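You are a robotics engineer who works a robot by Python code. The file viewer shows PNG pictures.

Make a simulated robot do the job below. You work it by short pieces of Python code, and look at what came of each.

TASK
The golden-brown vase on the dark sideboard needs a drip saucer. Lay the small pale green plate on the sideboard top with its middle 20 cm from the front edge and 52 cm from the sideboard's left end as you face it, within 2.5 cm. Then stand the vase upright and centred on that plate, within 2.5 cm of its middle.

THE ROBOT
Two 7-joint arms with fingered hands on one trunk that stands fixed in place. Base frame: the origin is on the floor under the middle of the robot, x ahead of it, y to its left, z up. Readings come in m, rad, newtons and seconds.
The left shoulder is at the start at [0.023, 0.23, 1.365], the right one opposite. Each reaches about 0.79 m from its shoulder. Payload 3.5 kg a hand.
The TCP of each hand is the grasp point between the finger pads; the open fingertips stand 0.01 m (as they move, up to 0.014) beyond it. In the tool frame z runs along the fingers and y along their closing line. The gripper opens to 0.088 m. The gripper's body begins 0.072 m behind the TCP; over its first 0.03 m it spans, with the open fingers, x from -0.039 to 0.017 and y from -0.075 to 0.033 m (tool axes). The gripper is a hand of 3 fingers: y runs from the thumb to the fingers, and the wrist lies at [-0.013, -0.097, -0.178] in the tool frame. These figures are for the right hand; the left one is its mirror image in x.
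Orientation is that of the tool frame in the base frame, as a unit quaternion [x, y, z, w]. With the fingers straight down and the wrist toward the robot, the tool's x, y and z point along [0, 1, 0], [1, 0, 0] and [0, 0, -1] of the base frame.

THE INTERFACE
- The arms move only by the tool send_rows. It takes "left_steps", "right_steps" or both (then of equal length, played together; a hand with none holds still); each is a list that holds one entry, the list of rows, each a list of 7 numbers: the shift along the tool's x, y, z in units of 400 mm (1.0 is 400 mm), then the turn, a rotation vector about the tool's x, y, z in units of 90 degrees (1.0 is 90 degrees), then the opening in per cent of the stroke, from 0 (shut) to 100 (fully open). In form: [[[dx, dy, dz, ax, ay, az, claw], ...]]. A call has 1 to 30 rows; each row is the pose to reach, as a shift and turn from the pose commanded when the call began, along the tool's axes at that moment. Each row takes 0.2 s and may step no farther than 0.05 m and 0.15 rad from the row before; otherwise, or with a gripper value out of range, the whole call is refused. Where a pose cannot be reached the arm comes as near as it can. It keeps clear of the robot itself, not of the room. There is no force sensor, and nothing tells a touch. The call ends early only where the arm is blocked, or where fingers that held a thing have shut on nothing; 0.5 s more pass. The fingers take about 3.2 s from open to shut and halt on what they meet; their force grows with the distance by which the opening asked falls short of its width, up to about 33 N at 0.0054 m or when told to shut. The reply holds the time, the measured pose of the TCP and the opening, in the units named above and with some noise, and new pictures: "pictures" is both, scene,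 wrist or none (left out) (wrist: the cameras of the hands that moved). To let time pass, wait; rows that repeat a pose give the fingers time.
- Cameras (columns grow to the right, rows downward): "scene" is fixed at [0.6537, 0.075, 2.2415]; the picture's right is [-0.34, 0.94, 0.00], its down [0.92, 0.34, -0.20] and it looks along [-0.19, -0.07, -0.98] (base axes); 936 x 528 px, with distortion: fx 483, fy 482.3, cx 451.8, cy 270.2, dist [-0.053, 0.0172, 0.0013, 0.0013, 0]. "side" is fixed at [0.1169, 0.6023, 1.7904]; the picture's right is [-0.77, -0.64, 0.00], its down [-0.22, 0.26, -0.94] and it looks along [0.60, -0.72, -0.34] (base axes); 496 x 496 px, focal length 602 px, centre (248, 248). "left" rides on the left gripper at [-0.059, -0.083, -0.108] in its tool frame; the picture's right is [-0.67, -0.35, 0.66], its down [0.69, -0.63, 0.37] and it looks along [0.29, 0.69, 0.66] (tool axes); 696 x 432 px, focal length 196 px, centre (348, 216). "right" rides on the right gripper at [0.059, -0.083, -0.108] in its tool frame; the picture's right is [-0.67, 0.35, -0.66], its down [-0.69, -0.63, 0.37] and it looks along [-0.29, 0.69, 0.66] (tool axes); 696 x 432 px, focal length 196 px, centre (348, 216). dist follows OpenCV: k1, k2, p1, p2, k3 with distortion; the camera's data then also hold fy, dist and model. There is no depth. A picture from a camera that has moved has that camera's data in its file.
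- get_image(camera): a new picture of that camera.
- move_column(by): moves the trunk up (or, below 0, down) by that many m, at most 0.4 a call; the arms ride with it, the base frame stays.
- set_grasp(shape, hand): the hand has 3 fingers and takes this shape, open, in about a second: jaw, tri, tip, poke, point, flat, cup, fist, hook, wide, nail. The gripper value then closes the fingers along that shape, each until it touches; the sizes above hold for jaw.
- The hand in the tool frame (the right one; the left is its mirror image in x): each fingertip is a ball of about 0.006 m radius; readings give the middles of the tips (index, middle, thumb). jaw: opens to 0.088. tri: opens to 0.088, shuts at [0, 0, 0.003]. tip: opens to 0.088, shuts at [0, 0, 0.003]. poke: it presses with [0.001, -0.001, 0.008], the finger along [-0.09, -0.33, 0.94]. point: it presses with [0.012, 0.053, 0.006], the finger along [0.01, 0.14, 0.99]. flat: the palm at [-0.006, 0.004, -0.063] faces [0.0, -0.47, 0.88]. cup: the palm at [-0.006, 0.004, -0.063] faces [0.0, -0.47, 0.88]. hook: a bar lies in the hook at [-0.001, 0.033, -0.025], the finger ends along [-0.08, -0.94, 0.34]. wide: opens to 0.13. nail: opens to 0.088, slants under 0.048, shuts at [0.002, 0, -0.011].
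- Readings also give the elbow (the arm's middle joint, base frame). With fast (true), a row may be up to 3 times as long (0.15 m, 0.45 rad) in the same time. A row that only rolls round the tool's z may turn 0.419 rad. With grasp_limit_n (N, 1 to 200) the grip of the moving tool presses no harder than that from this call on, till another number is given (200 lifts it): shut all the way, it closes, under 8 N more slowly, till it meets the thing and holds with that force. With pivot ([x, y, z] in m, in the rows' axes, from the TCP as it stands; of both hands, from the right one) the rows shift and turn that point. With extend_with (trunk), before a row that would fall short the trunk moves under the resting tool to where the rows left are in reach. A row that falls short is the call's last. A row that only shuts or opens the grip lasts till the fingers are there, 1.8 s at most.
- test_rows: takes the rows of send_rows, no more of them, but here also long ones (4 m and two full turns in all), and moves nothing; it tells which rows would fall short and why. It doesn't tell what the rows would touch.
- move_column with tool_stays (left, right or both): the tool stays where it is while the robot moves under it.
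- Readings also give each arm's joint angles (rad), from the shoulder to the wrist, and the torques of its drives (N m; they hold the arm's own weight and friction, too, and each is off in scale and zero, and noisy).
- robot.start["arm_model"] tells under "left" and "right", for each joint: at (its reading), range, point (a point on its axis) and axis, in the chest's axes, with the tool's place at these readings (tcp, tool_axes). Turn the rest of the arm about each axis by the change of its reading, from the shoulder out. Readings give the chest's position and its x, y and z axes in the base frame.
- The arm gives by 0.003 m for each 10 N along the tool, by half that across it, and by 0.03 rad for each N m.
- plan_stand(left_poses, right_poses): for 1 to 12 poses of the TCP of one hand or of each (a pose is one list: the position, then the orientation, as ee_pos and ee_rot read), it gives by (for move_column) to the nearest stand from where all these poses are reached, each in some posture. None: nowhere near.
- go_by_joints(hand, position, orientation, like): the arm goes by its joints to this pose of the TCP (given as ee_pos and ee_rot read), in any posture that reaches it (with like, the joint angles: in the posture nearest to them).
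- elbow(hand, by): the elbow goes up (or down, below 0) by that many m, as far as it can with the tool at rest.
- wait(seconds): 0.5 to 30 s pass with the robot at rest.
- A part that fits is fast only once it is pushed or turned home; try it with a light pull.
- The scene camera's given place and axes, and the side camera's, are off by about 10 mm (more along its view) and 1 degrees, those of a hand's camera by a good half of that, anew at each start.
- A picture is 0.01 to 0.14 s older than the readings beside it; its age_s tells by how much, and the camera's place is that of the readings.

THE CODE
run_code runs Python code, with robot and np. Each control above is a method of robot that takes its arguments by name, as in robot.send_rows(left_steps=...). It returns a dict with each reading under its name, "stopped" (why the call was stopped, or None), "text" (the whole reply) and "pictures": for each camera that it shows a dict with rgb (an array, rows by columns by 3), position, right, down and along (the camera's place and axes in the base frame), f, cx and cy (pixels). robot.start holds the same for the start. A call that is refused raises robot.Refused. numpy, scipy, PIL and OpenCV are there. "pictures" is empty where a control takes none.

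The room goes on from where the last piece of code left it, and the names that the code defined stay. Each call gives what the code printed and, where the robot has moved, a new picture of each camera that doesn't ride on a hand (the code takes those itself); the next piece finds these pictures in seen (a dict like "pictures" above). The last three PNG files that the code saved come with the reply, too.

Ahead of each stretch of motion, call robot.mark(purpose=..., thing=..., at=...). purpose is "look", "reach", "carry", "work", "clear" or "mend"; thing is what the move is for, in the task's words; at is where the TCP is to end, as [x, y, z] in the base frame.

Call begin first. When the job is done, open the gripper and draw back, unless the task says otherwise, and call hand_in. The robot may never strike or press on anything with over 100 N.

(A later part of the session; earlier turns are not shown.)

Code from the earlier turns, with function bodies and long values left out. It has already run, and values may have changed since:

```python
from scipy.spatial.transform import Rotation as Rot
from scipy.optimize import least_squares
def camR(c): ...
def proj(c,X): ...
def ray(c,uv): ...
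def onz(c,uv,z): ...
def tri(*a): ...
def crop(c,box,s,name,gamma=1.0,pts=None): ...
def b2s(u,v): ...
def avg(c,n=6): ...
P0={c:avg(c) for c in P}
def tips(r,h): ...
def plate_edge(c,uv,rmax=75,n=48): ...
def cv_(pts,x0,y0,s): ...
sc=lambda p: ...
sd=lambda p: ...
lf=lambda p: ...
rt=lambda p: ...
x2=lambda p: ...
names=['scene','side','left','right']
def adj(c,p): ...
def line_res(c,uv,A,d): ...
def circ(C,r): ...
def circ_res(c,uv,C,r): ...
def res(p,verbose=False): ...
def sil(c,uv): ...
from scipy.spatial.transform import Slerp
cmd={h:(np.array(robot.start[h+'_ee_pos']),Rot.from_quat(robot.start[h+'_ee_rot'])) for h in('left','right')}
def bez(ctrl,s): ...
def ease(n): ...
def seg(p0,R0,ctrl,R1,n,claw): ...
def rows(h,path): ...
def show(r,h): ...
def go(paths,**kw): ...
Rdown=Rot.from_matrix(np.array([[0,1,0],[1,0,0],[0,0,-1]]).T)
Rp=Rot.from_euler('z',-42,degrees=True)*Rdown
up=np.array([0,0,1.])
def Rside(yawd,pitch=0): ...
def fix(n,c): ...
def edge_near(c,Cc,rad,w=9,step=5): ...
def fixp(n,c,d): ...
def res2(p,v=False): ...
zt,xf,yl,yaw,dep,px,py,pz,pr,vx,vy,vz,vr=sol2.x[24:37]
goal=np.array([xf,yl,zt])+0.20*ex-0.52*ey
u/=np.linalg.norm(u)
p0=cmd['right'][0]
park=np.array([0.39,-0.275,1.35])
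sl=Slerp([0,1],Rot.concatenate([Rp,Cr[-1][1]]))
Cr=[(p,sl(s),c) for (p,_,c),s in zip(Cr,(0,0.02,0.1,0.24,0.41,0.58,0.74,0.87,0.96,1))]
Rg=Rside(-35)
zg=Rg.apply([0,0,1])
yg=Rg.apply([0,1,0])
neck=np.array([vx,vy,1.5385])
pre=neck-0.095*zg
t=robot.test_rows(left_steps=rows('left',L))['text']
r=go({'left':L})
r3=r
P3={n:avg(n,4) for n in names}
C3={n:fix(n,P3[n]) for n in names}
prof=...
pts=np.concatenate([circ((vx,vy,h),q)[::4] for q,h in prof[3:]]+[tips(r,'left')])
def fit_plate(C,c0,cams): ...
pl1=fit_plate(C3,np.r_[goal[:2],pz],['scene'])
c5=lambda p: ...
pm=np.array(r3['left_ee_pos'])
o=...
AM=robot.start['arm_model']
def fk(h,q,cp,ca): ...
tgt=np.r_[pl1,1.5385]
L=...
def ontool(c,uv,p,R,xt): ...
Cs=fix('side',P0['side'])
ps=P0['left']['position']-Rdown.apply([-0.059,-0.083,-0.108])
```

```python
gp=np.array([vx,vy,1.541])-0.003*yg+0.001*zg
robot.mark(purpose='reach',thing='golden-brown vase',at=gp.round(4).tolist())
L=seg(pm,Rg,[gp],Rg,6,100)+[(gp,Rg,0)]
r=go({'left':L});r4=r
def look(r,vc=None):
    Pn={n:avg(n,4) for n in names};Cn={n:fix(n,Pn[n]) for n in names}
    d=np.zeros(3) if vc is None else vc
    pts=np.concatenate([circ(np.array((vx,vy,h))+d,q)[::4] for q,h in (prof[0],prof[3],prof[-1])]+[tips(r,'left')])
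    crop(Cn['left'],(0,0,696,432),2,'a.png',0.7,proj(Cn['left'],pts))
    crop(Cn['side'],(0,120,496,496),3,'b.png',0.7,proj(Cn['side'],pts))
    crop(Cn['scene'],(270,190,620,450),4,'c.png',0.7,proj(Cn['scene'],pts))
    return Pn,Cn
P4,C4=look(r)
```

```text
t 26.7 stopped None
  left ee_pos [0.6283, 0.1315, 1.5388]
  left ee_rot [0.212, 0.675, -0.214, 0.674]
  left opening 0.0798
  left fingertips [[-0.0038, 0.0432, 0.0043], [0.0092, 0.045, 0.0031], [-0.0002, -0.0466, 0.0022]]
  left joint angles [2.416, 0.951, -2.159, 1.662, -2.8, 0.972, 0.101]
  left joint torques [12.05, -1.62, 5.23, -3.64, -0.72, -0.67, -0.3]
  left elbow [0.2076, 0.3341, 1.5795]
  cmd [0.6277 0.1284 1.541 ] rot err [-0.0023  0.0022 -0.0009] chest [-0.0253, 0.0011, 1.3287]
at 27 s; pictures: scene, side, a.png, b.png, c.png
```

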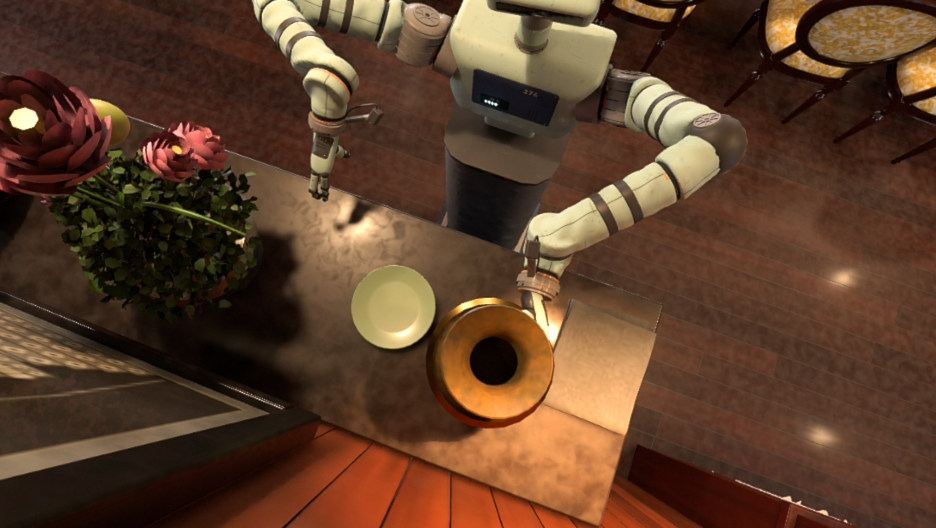

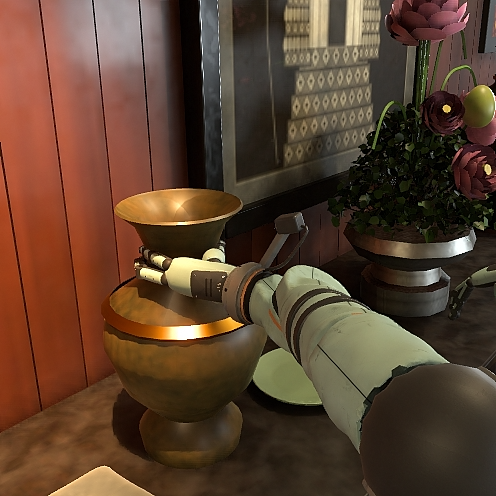

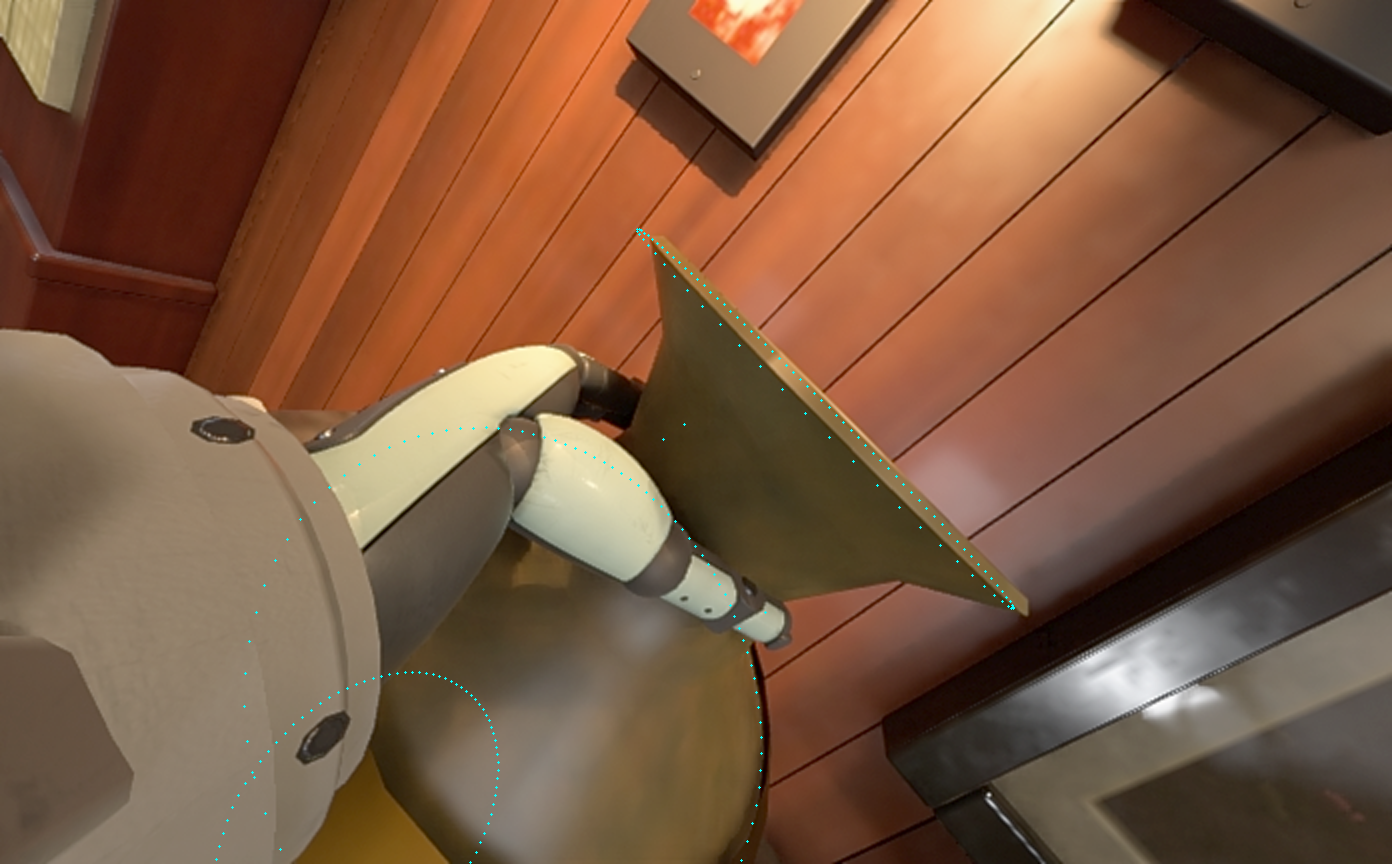

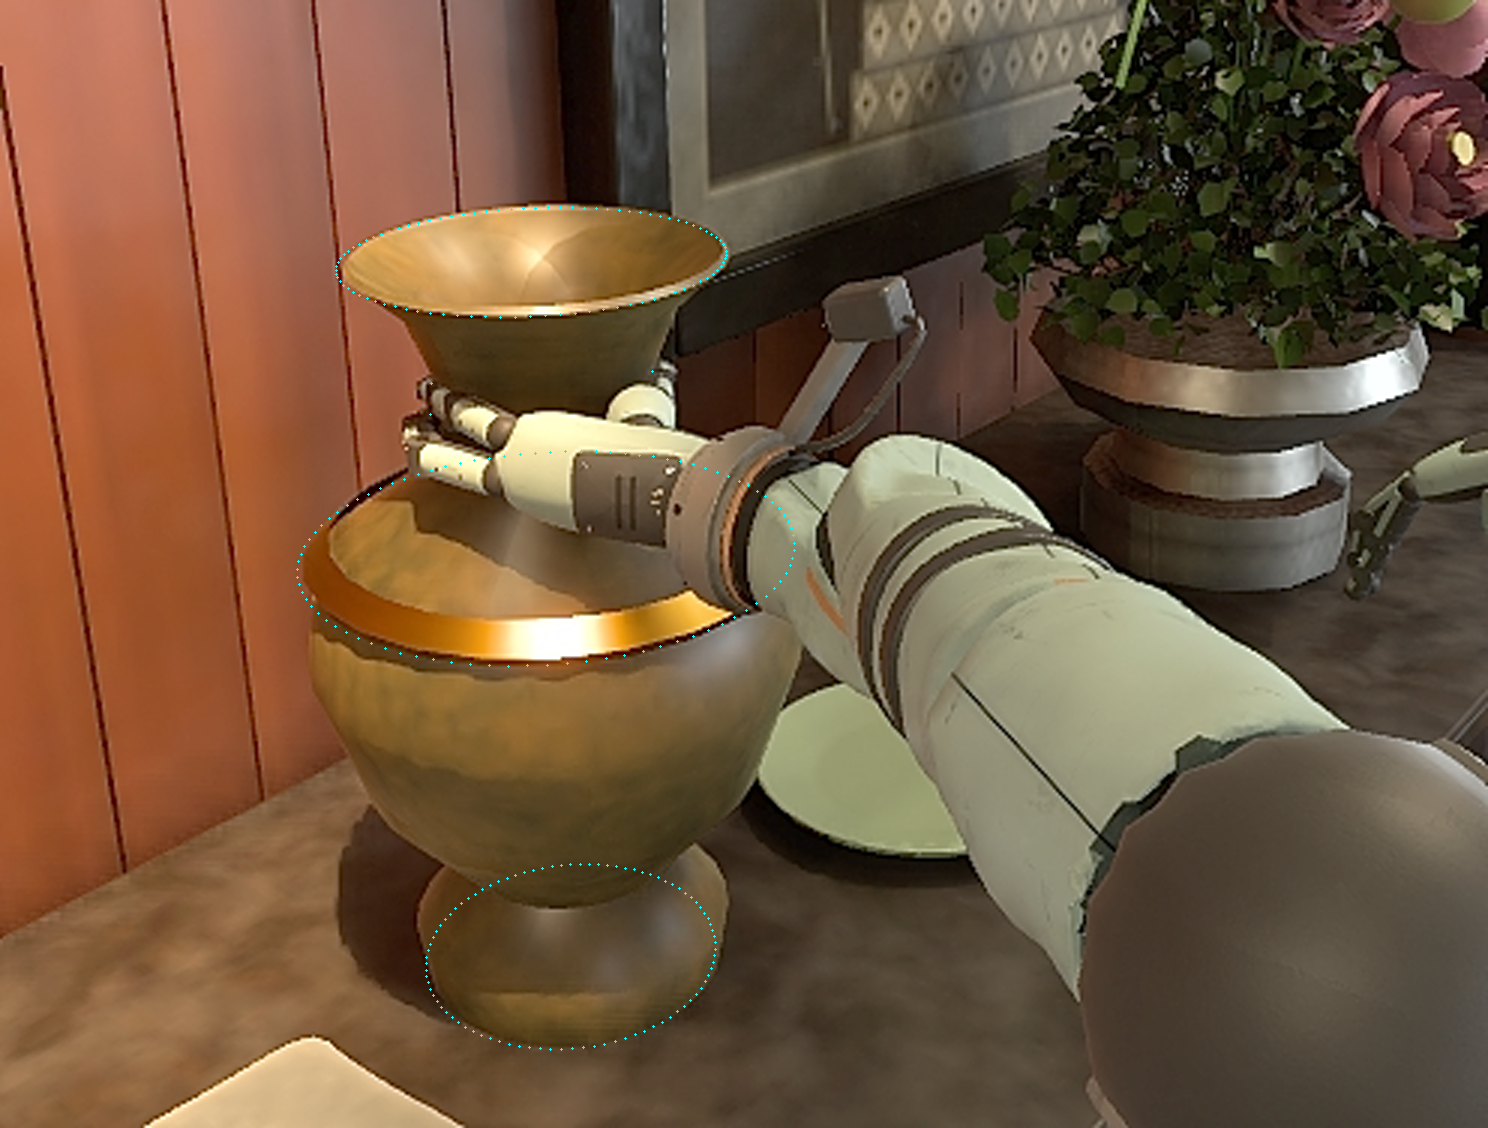

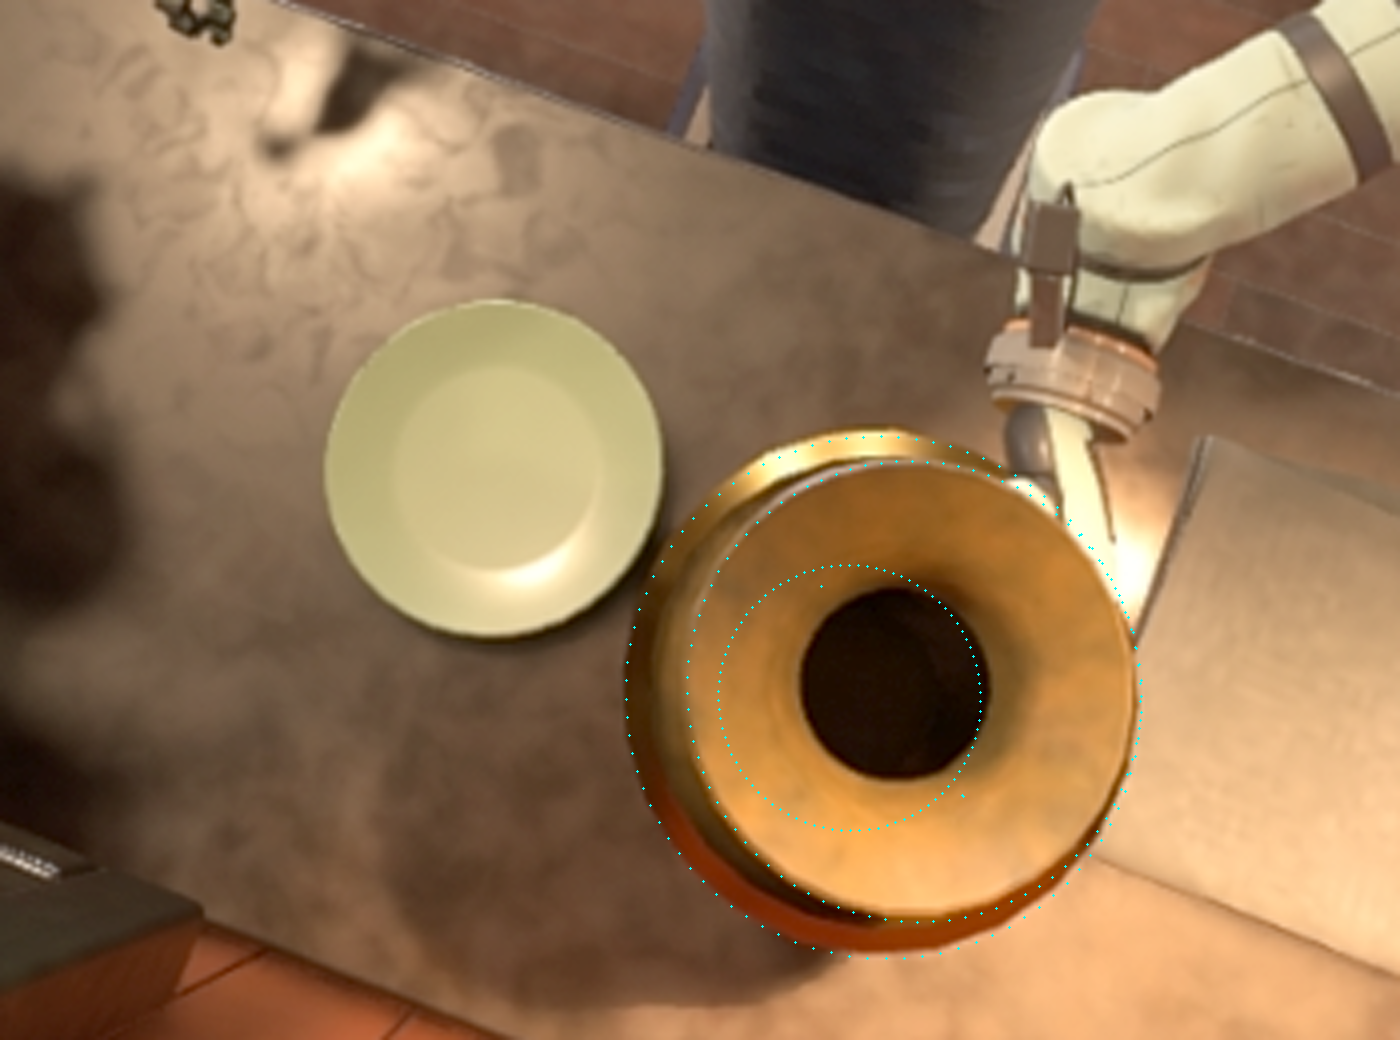

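```python
dlt=np.r_[pl1-[vx-0.001,vy-0.001],0]
robot.mark(purpose='carry',thing='golden-brown vase',at=(gp+dlt+0.012*up).round(4).tolist())
L=seg(gp,Rg,[gp+0.035*up,gp+0.05*up+0.06*dlt],Rg,6,0)
r=go({'left':L});r5=r
P5,C5=look(r,cmd['left'][0]-gp)
```

```text
t 28.3 stopped None
  left ee_pos [0.6323, 0.1142, 1.5867]
  left ee_rot [0.209, 0.675, -0.217, 0.674]
  left opening 0.0797
  left fingertips [[0.0, 0.0429, 0.0038], [0.0103, 0.0429, 0.0044], [0.0128, -0.0461, 0.0009]]
  left joint angles [2.485, 0.911, -2.14, 1.55, -2.608, 0.915, -0.028]
  left joint torques [24.67, 6.33, 9.12, -12.26, -3.37, 0.08, 0.24]
  left elbow [0.1974, 0.3165, 1.5988]
  cmd [0.625  0.1159 1.591 ] rot err [-0.0104  0.0047 -0.0009] chest [-0.0194, -0.0008, 1.3298]
at 28 s; pictures: scene, side, a.png, b.png, c.png
```

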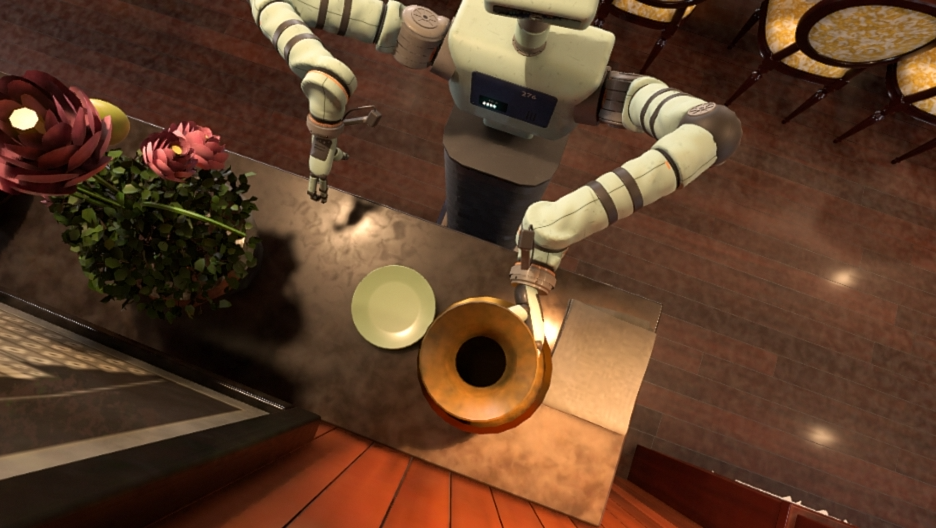

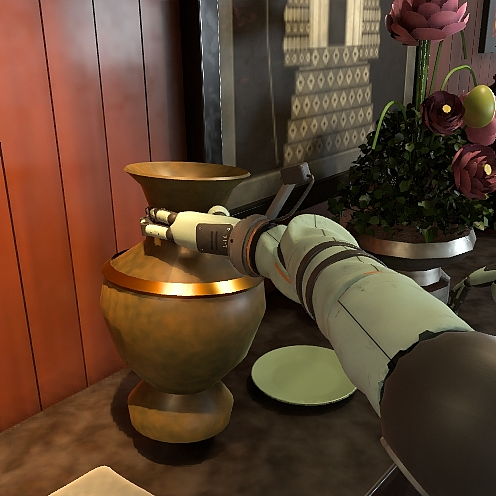

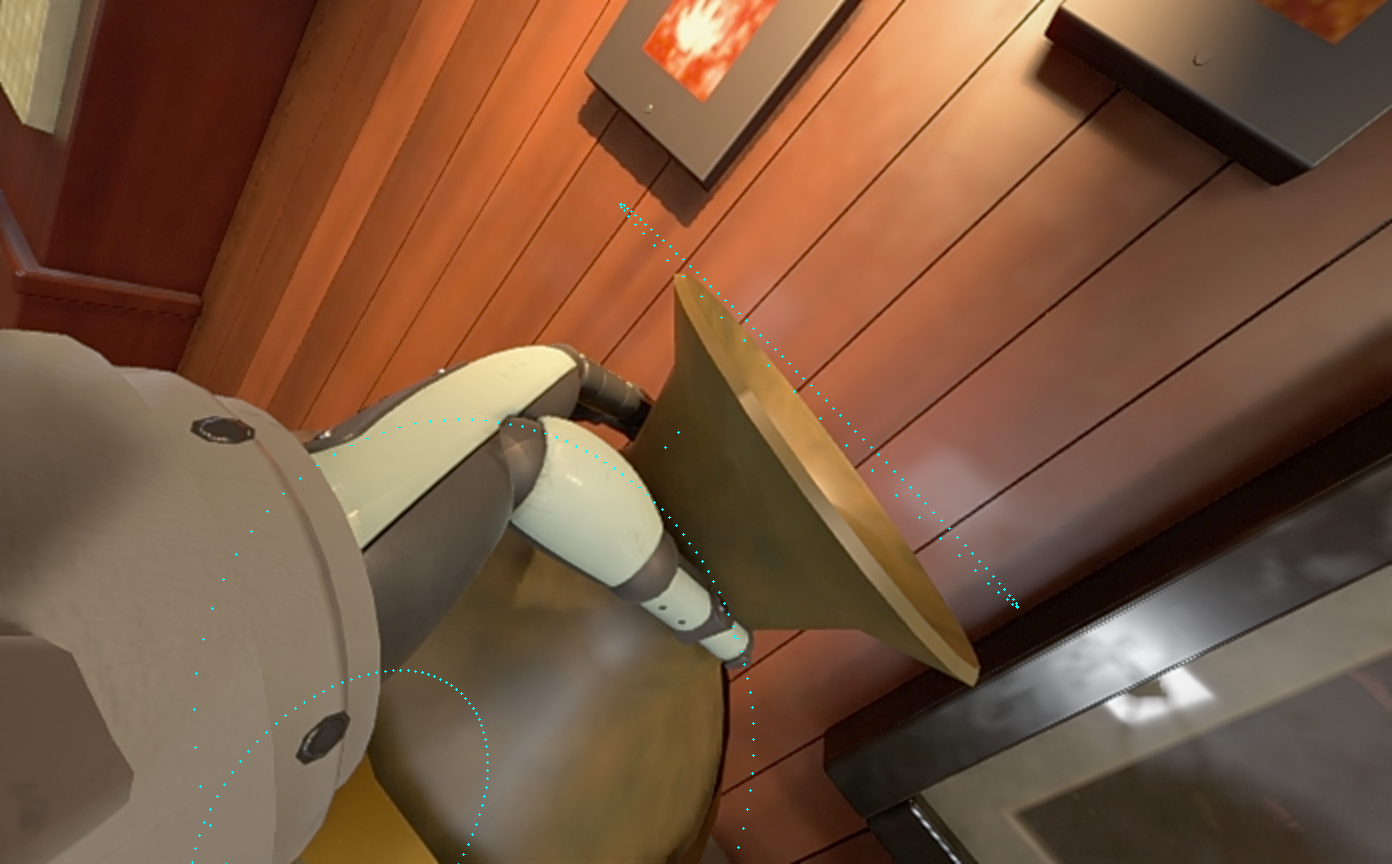

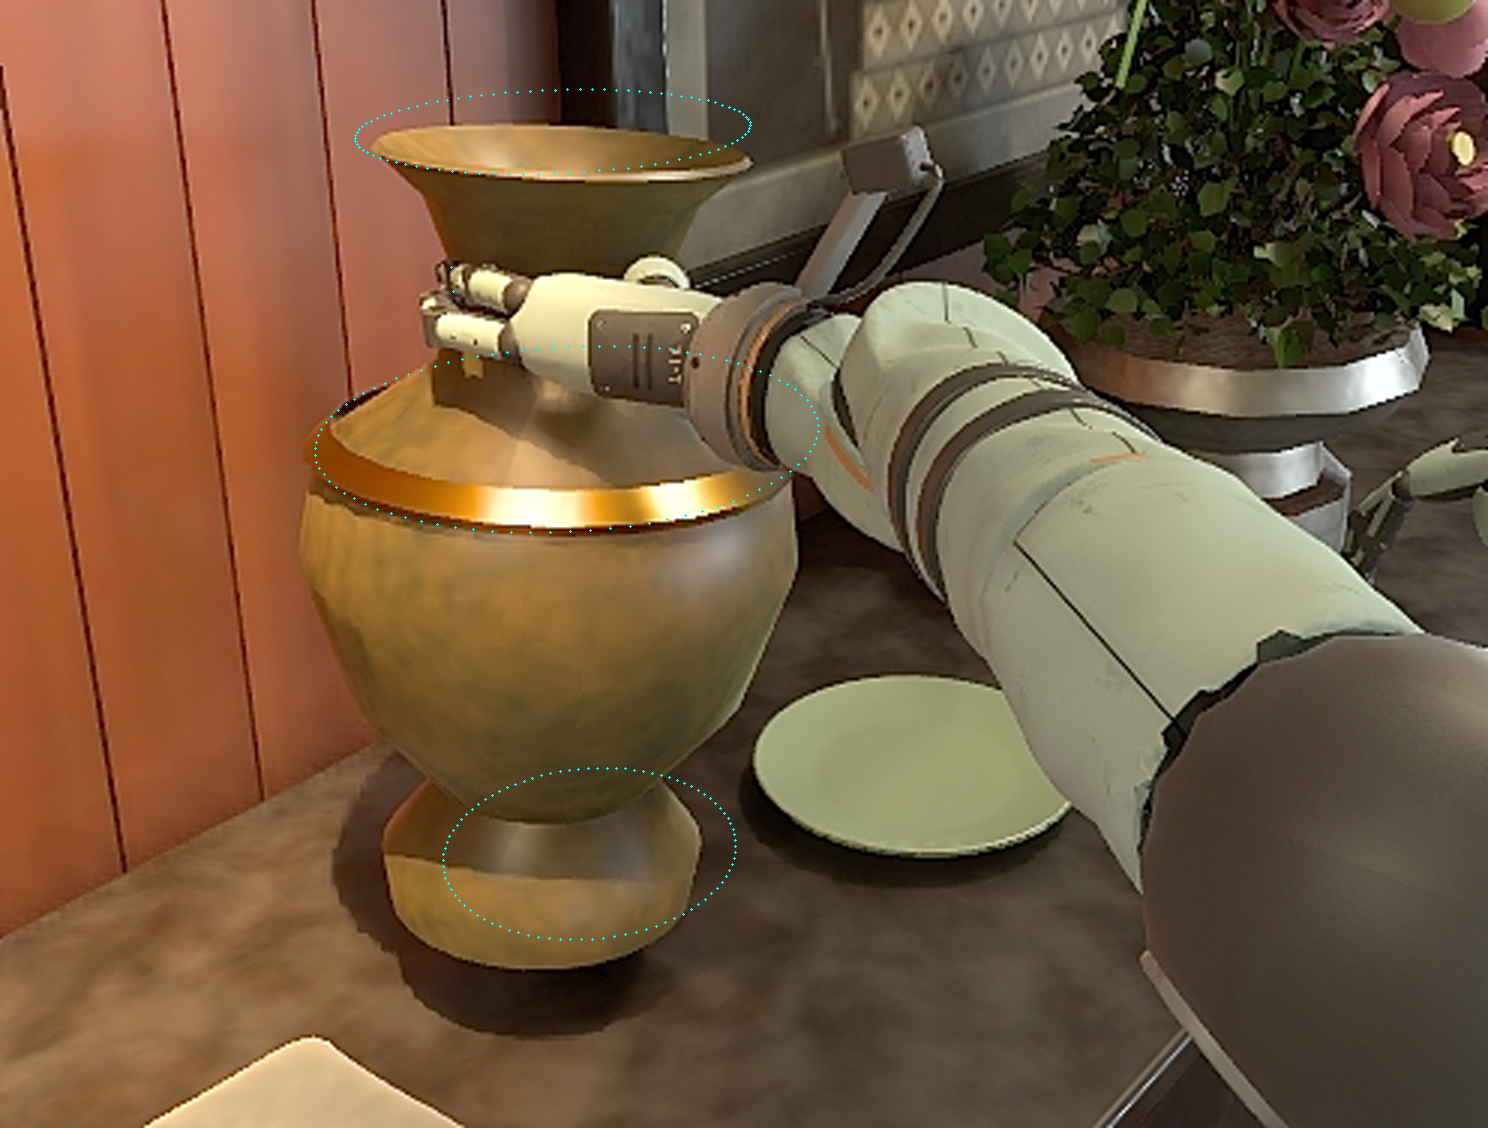

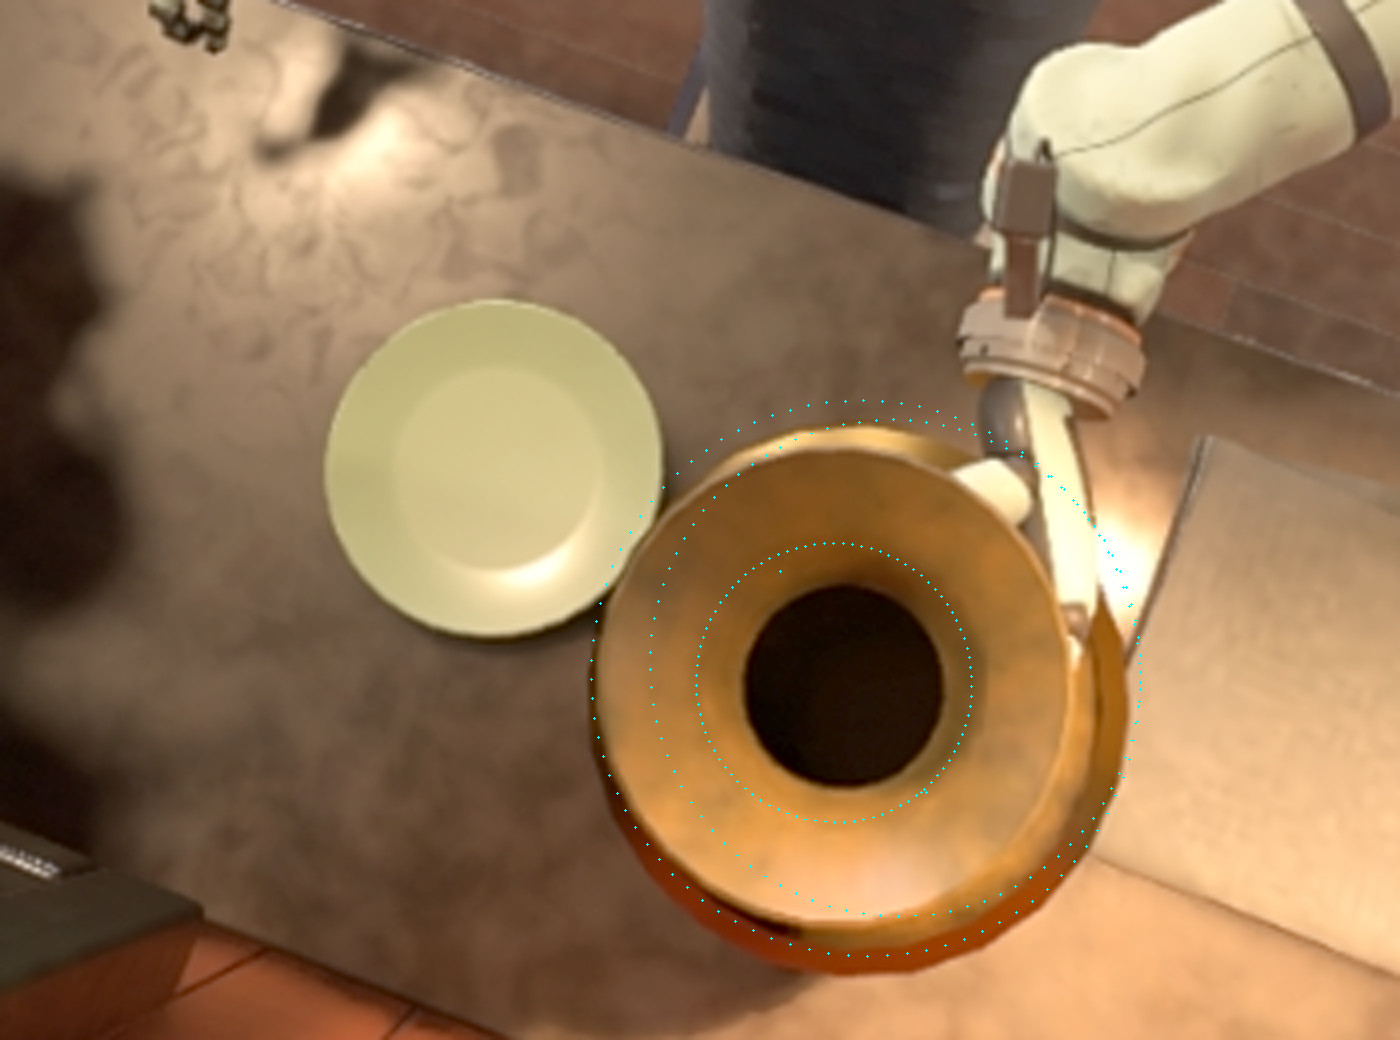

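```python
RINGS={'rim':(vr,vz-zt),'hole':(0.0345,0.277),'band':(0.1025,0.207),'foot':(0.066,0.0),'foot2':(0.070,0.022)}
def vring(p,name):
    rr,h=RINGS[name];return Rot.from_rotvec([p[3],p[4],0]).apply(circ((0,0,h),rr))+p[:3]
def cres(c,uv,X):
    q=proj(c,X);i=np.argmin(((uv[:,None]-q[None,:-1])**2).sum(2),1)
    t=q[i+1]-q[i];t/=np.linalg.norm(t,axis=1)[:,None];e=uv-q[i]
    return e[:,0]*t[:,1]-e[:,1]*t[:,0]
def fit_vase(C,obs,p0):
    f=lambda p:np.concatenate([cres(C[n],uv,vring(p,k)) for n,k,uv in obs])
    s=least_squares(f,p0,loss='soft_l1',x_scale=[.01]*3+[.05]*2)
    print('base',s.x[:3].round(4),'tilt deg',np.degrees(s.x[3:]).round(2),'rms',np.sqrt((f(s.x)**2).mean()).round(2));return s.x
s4=lambda p:cv_(p,270,190,4); d3=lambda p:cv_(p,0,120,3)
obs=[('scene','rim',s4([(597,680),(835,449),(1069,685),(835,927),(665,520),(1005,520),(668,855)])),
('scene','hole',s4([(743,686),(943,686),(843,586),(843,787)])),
('scene','band',s4([(870,425),(1129,715),(865,976),(589,690),(1050,895)])),
('side','rim',d3([(371,147),(751,163),(540,125),(560,181)])),
('side','band',d3([(304,452),(550,529),(400,508),(700,515)])),
('side','foot',d3([(540,969),(440,948),(640,950)]))]
v5=fit_vase(C5,obs,np.array([.64,.14,1.3,.13,0]))
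print([cres(C5[n],uv,vring(v5,k)).round(1) for n,k,uv in obs])
def draw(C,v):
    pts=np.concatenate([vring(v,k)[::4] for k in('rim','hole','band','foot')])
    crop(C['left'],(0,0,696,432),2,'a.png',0.7,proj(C['left'],pts))
    crop(C['side'],(0,120,496,496),3,'b.png',0.7,proj(C['side'],pts))
    crop(C['scene'],(270,190,620,450),4,'c.png',0.7,proj(C['scene'],pts))
C5b={n:fix(n,avg(n,1)) for n in names}
draw(C5b,v5)
```

```text
base [0.6326 0.1414 1.3004] tilt deg [6.52 0.81] rms 0.76
[array([-0.1,  1.5,  2.3,  0.7,  0.7,  1.3,  0.5]), array([-0.1,  0.2, -0.2,  0.7]), array([-1. , -0.8, -0.1,  0.8, -0.1]), array([ 0.4,  0.5, -0.8, -0.4]), array([-0.4, -0.8,  0.2,  0.1]), array([0.3, 0.2, 0. ])]
at 28 s; pictures: a.png, b.png, c.png
```

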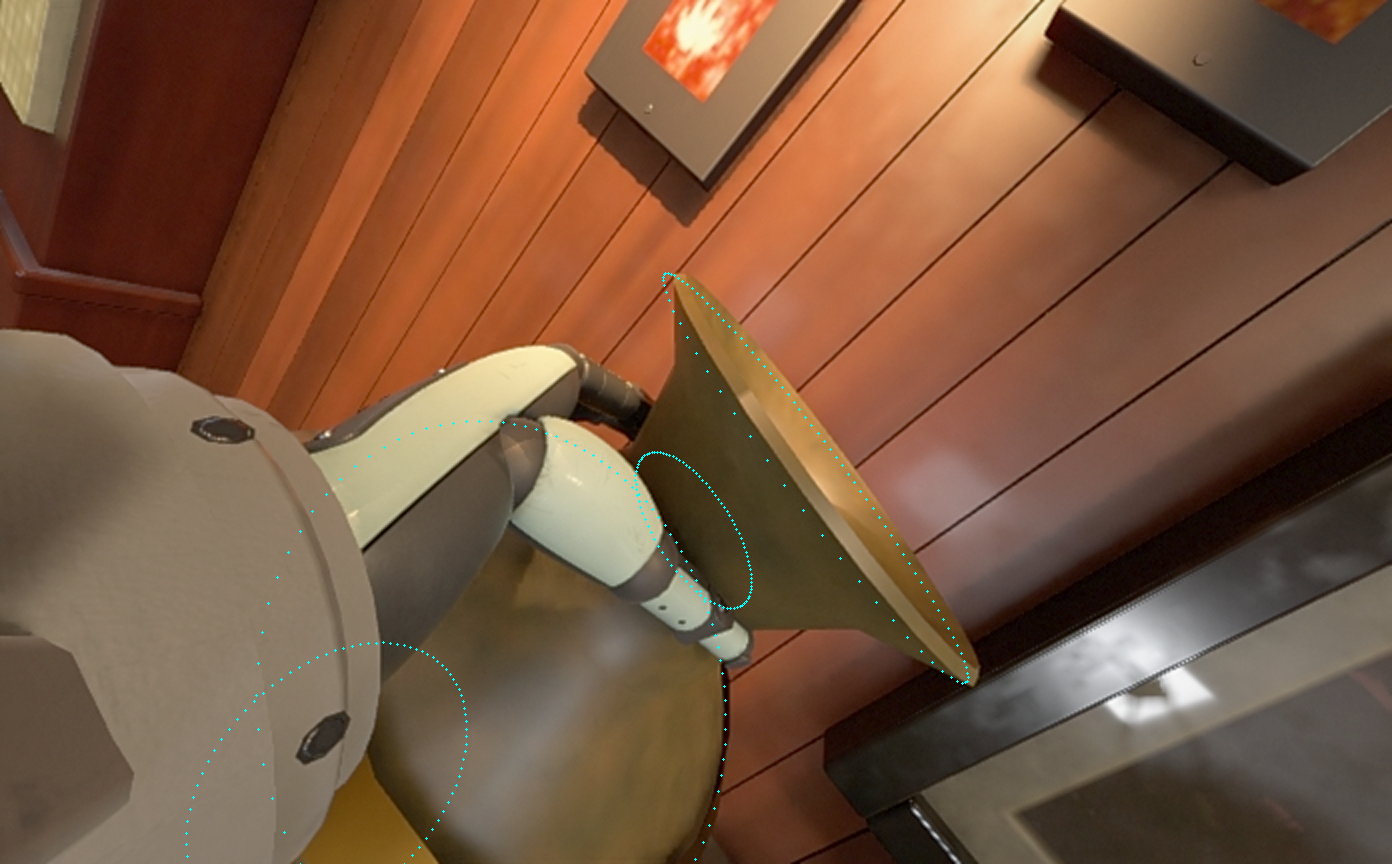

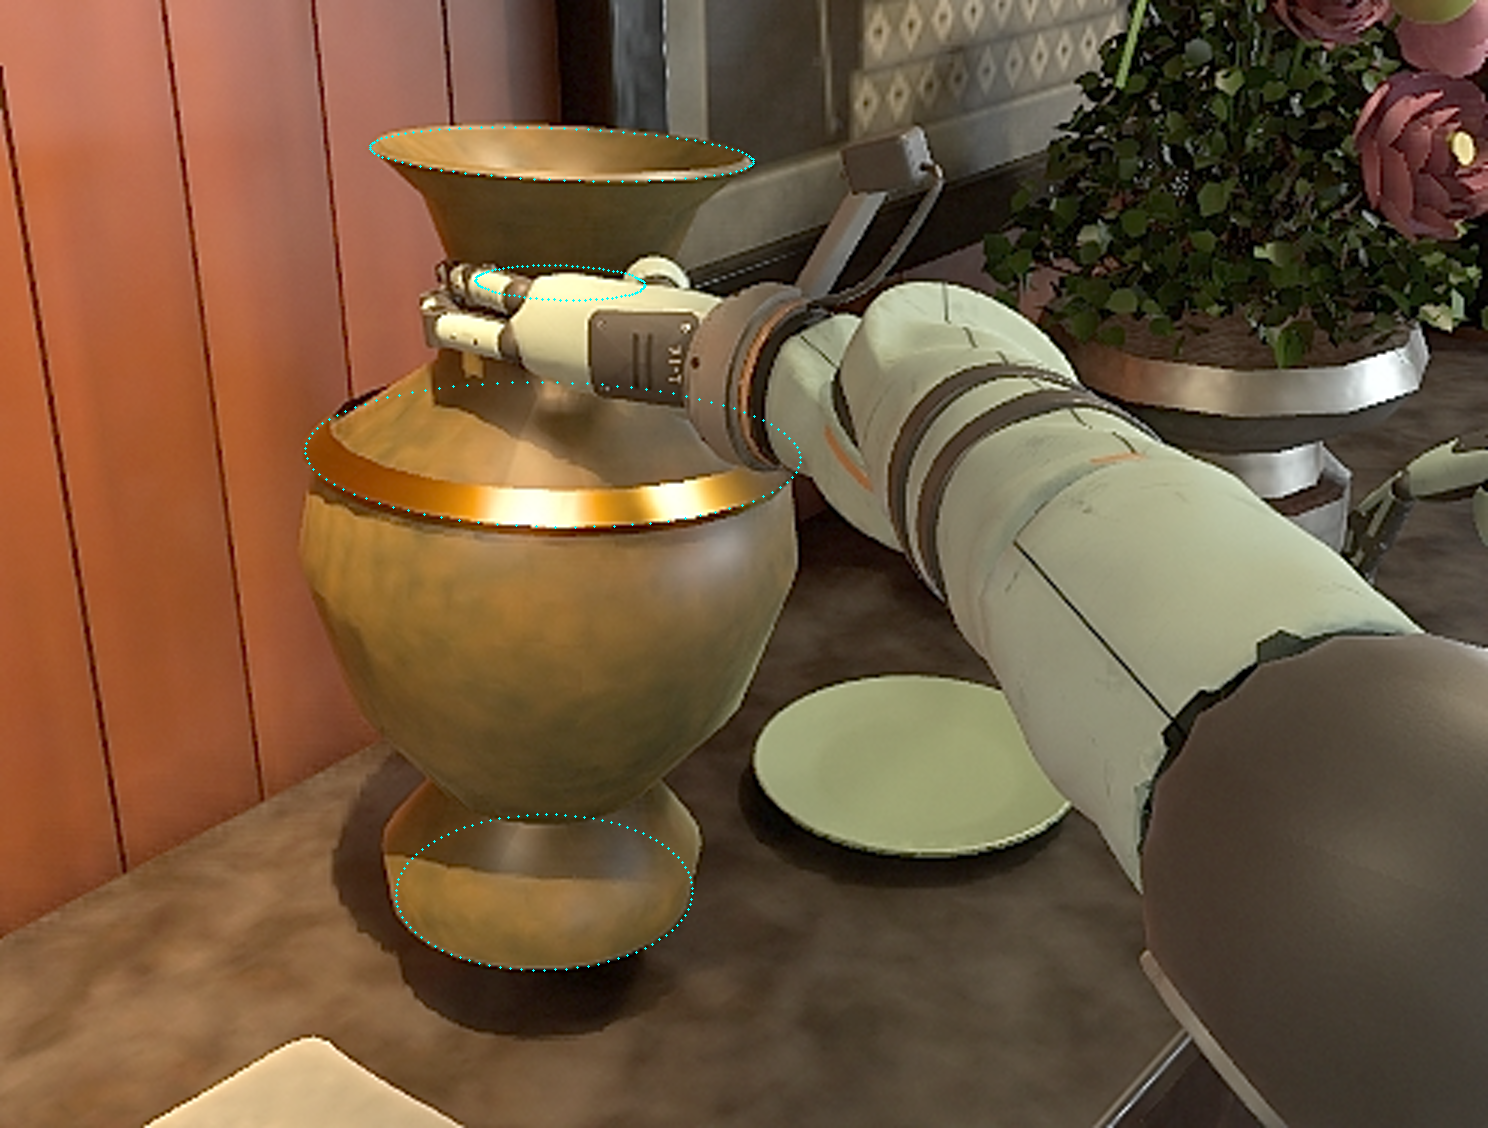

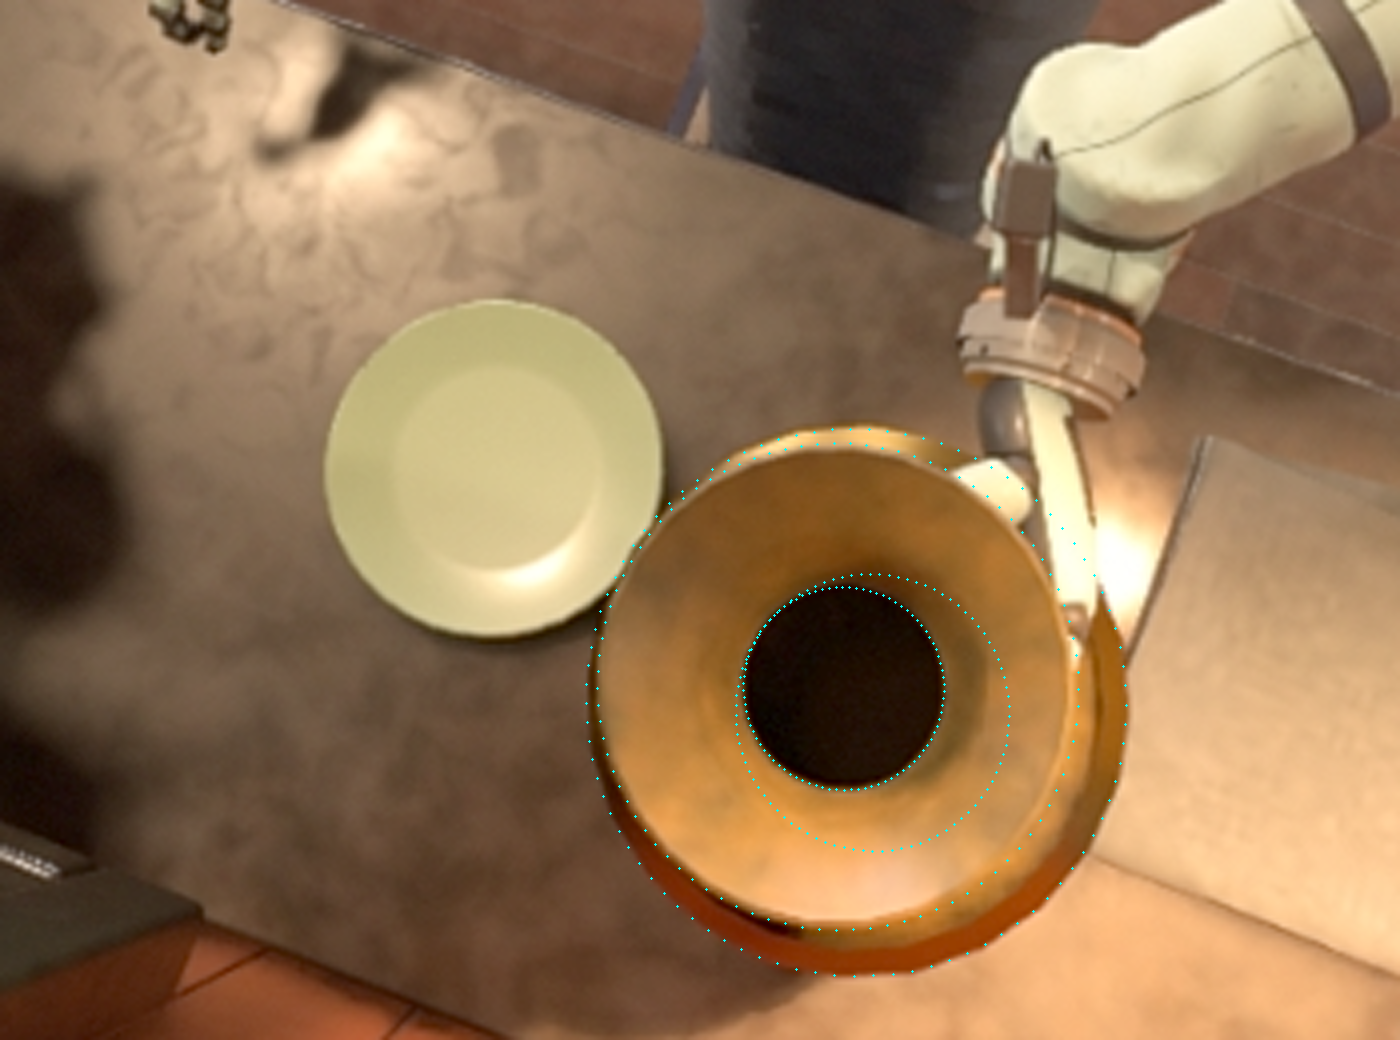

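```python
Q=Rot.from_rotvec([-v5[3],-v5[4],0])
pt=P5['left']['position']-Rot.from_quat(r5['left_ee_rot']).apply([-0.059,-0.083,-0.108]);print(pt)
want=np.r_[pl1,1.298]
pn=want-Q.apply(v5[:3]-pt)+(cmd['left'][0]-pt)
p0,R0=cmd['left']
L=seg(p0,R0,[(p0+pn)/2+0.012*up,pn],Q*R0,13,0)
t=robot.test_rows(left_steps=rows('left',L))['text'];print(t,pn)
assert 'every row' in t
r=go({'left':L});r6=r
P6={n:avg(n,3) for n in names};C6={n:fix(n,P6[n]) for n in names}
v6=np.r_[want,0,0];draw(C6,v6)
crop(C6['right'],(60,0,400,160),4,'a.png',0.6,proj(C6['right'],np.r_[vring(v6,'foot')[::4],circ((*pl1,pz),pr)[::4]]))
```

```text
[0.63119845 0.11530706 1.58669559]
every row is in reach
left fingertips at the last pose, as now bent (base frame): [[0.6, -0.038, 1.585], [0.6, -0.039, 1.575], [0.547, -0.11, 1.58]] [ 0.57164737 -0.07000993  1.58966364]
t 32.3 stopped None
  left ee_pos [0.5715, -0.0695, 1.5889]
  left ee_rot [0.178, 0.658, -0.249, 0.688]
  left opening 0.0799
  left fingertips [[-0.0002, 0.0423, 0.0039], [0.0103, 0.0429, 0.0044], [0.0166, -0.0409, 0.0008]]
  left joint angles [2.573, 0.49, -2.018, 1.408, -2.478, 1.222, 0.024]
  left joint torques [22.07, 14.16, 4.77, -13.84, -4.25, -0.21, 0.43]
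  left elbow [0.1986, 0.1874, 1.6071]
  cmd [ 0.5716 -0.07    1.5897] rot err [ 0.0053  0.0036 -0.0037] chest [-0.0215, -0.0019, 1.3285]
at 32 s; pictures: scene, side, b.png, c.png, a.png
```

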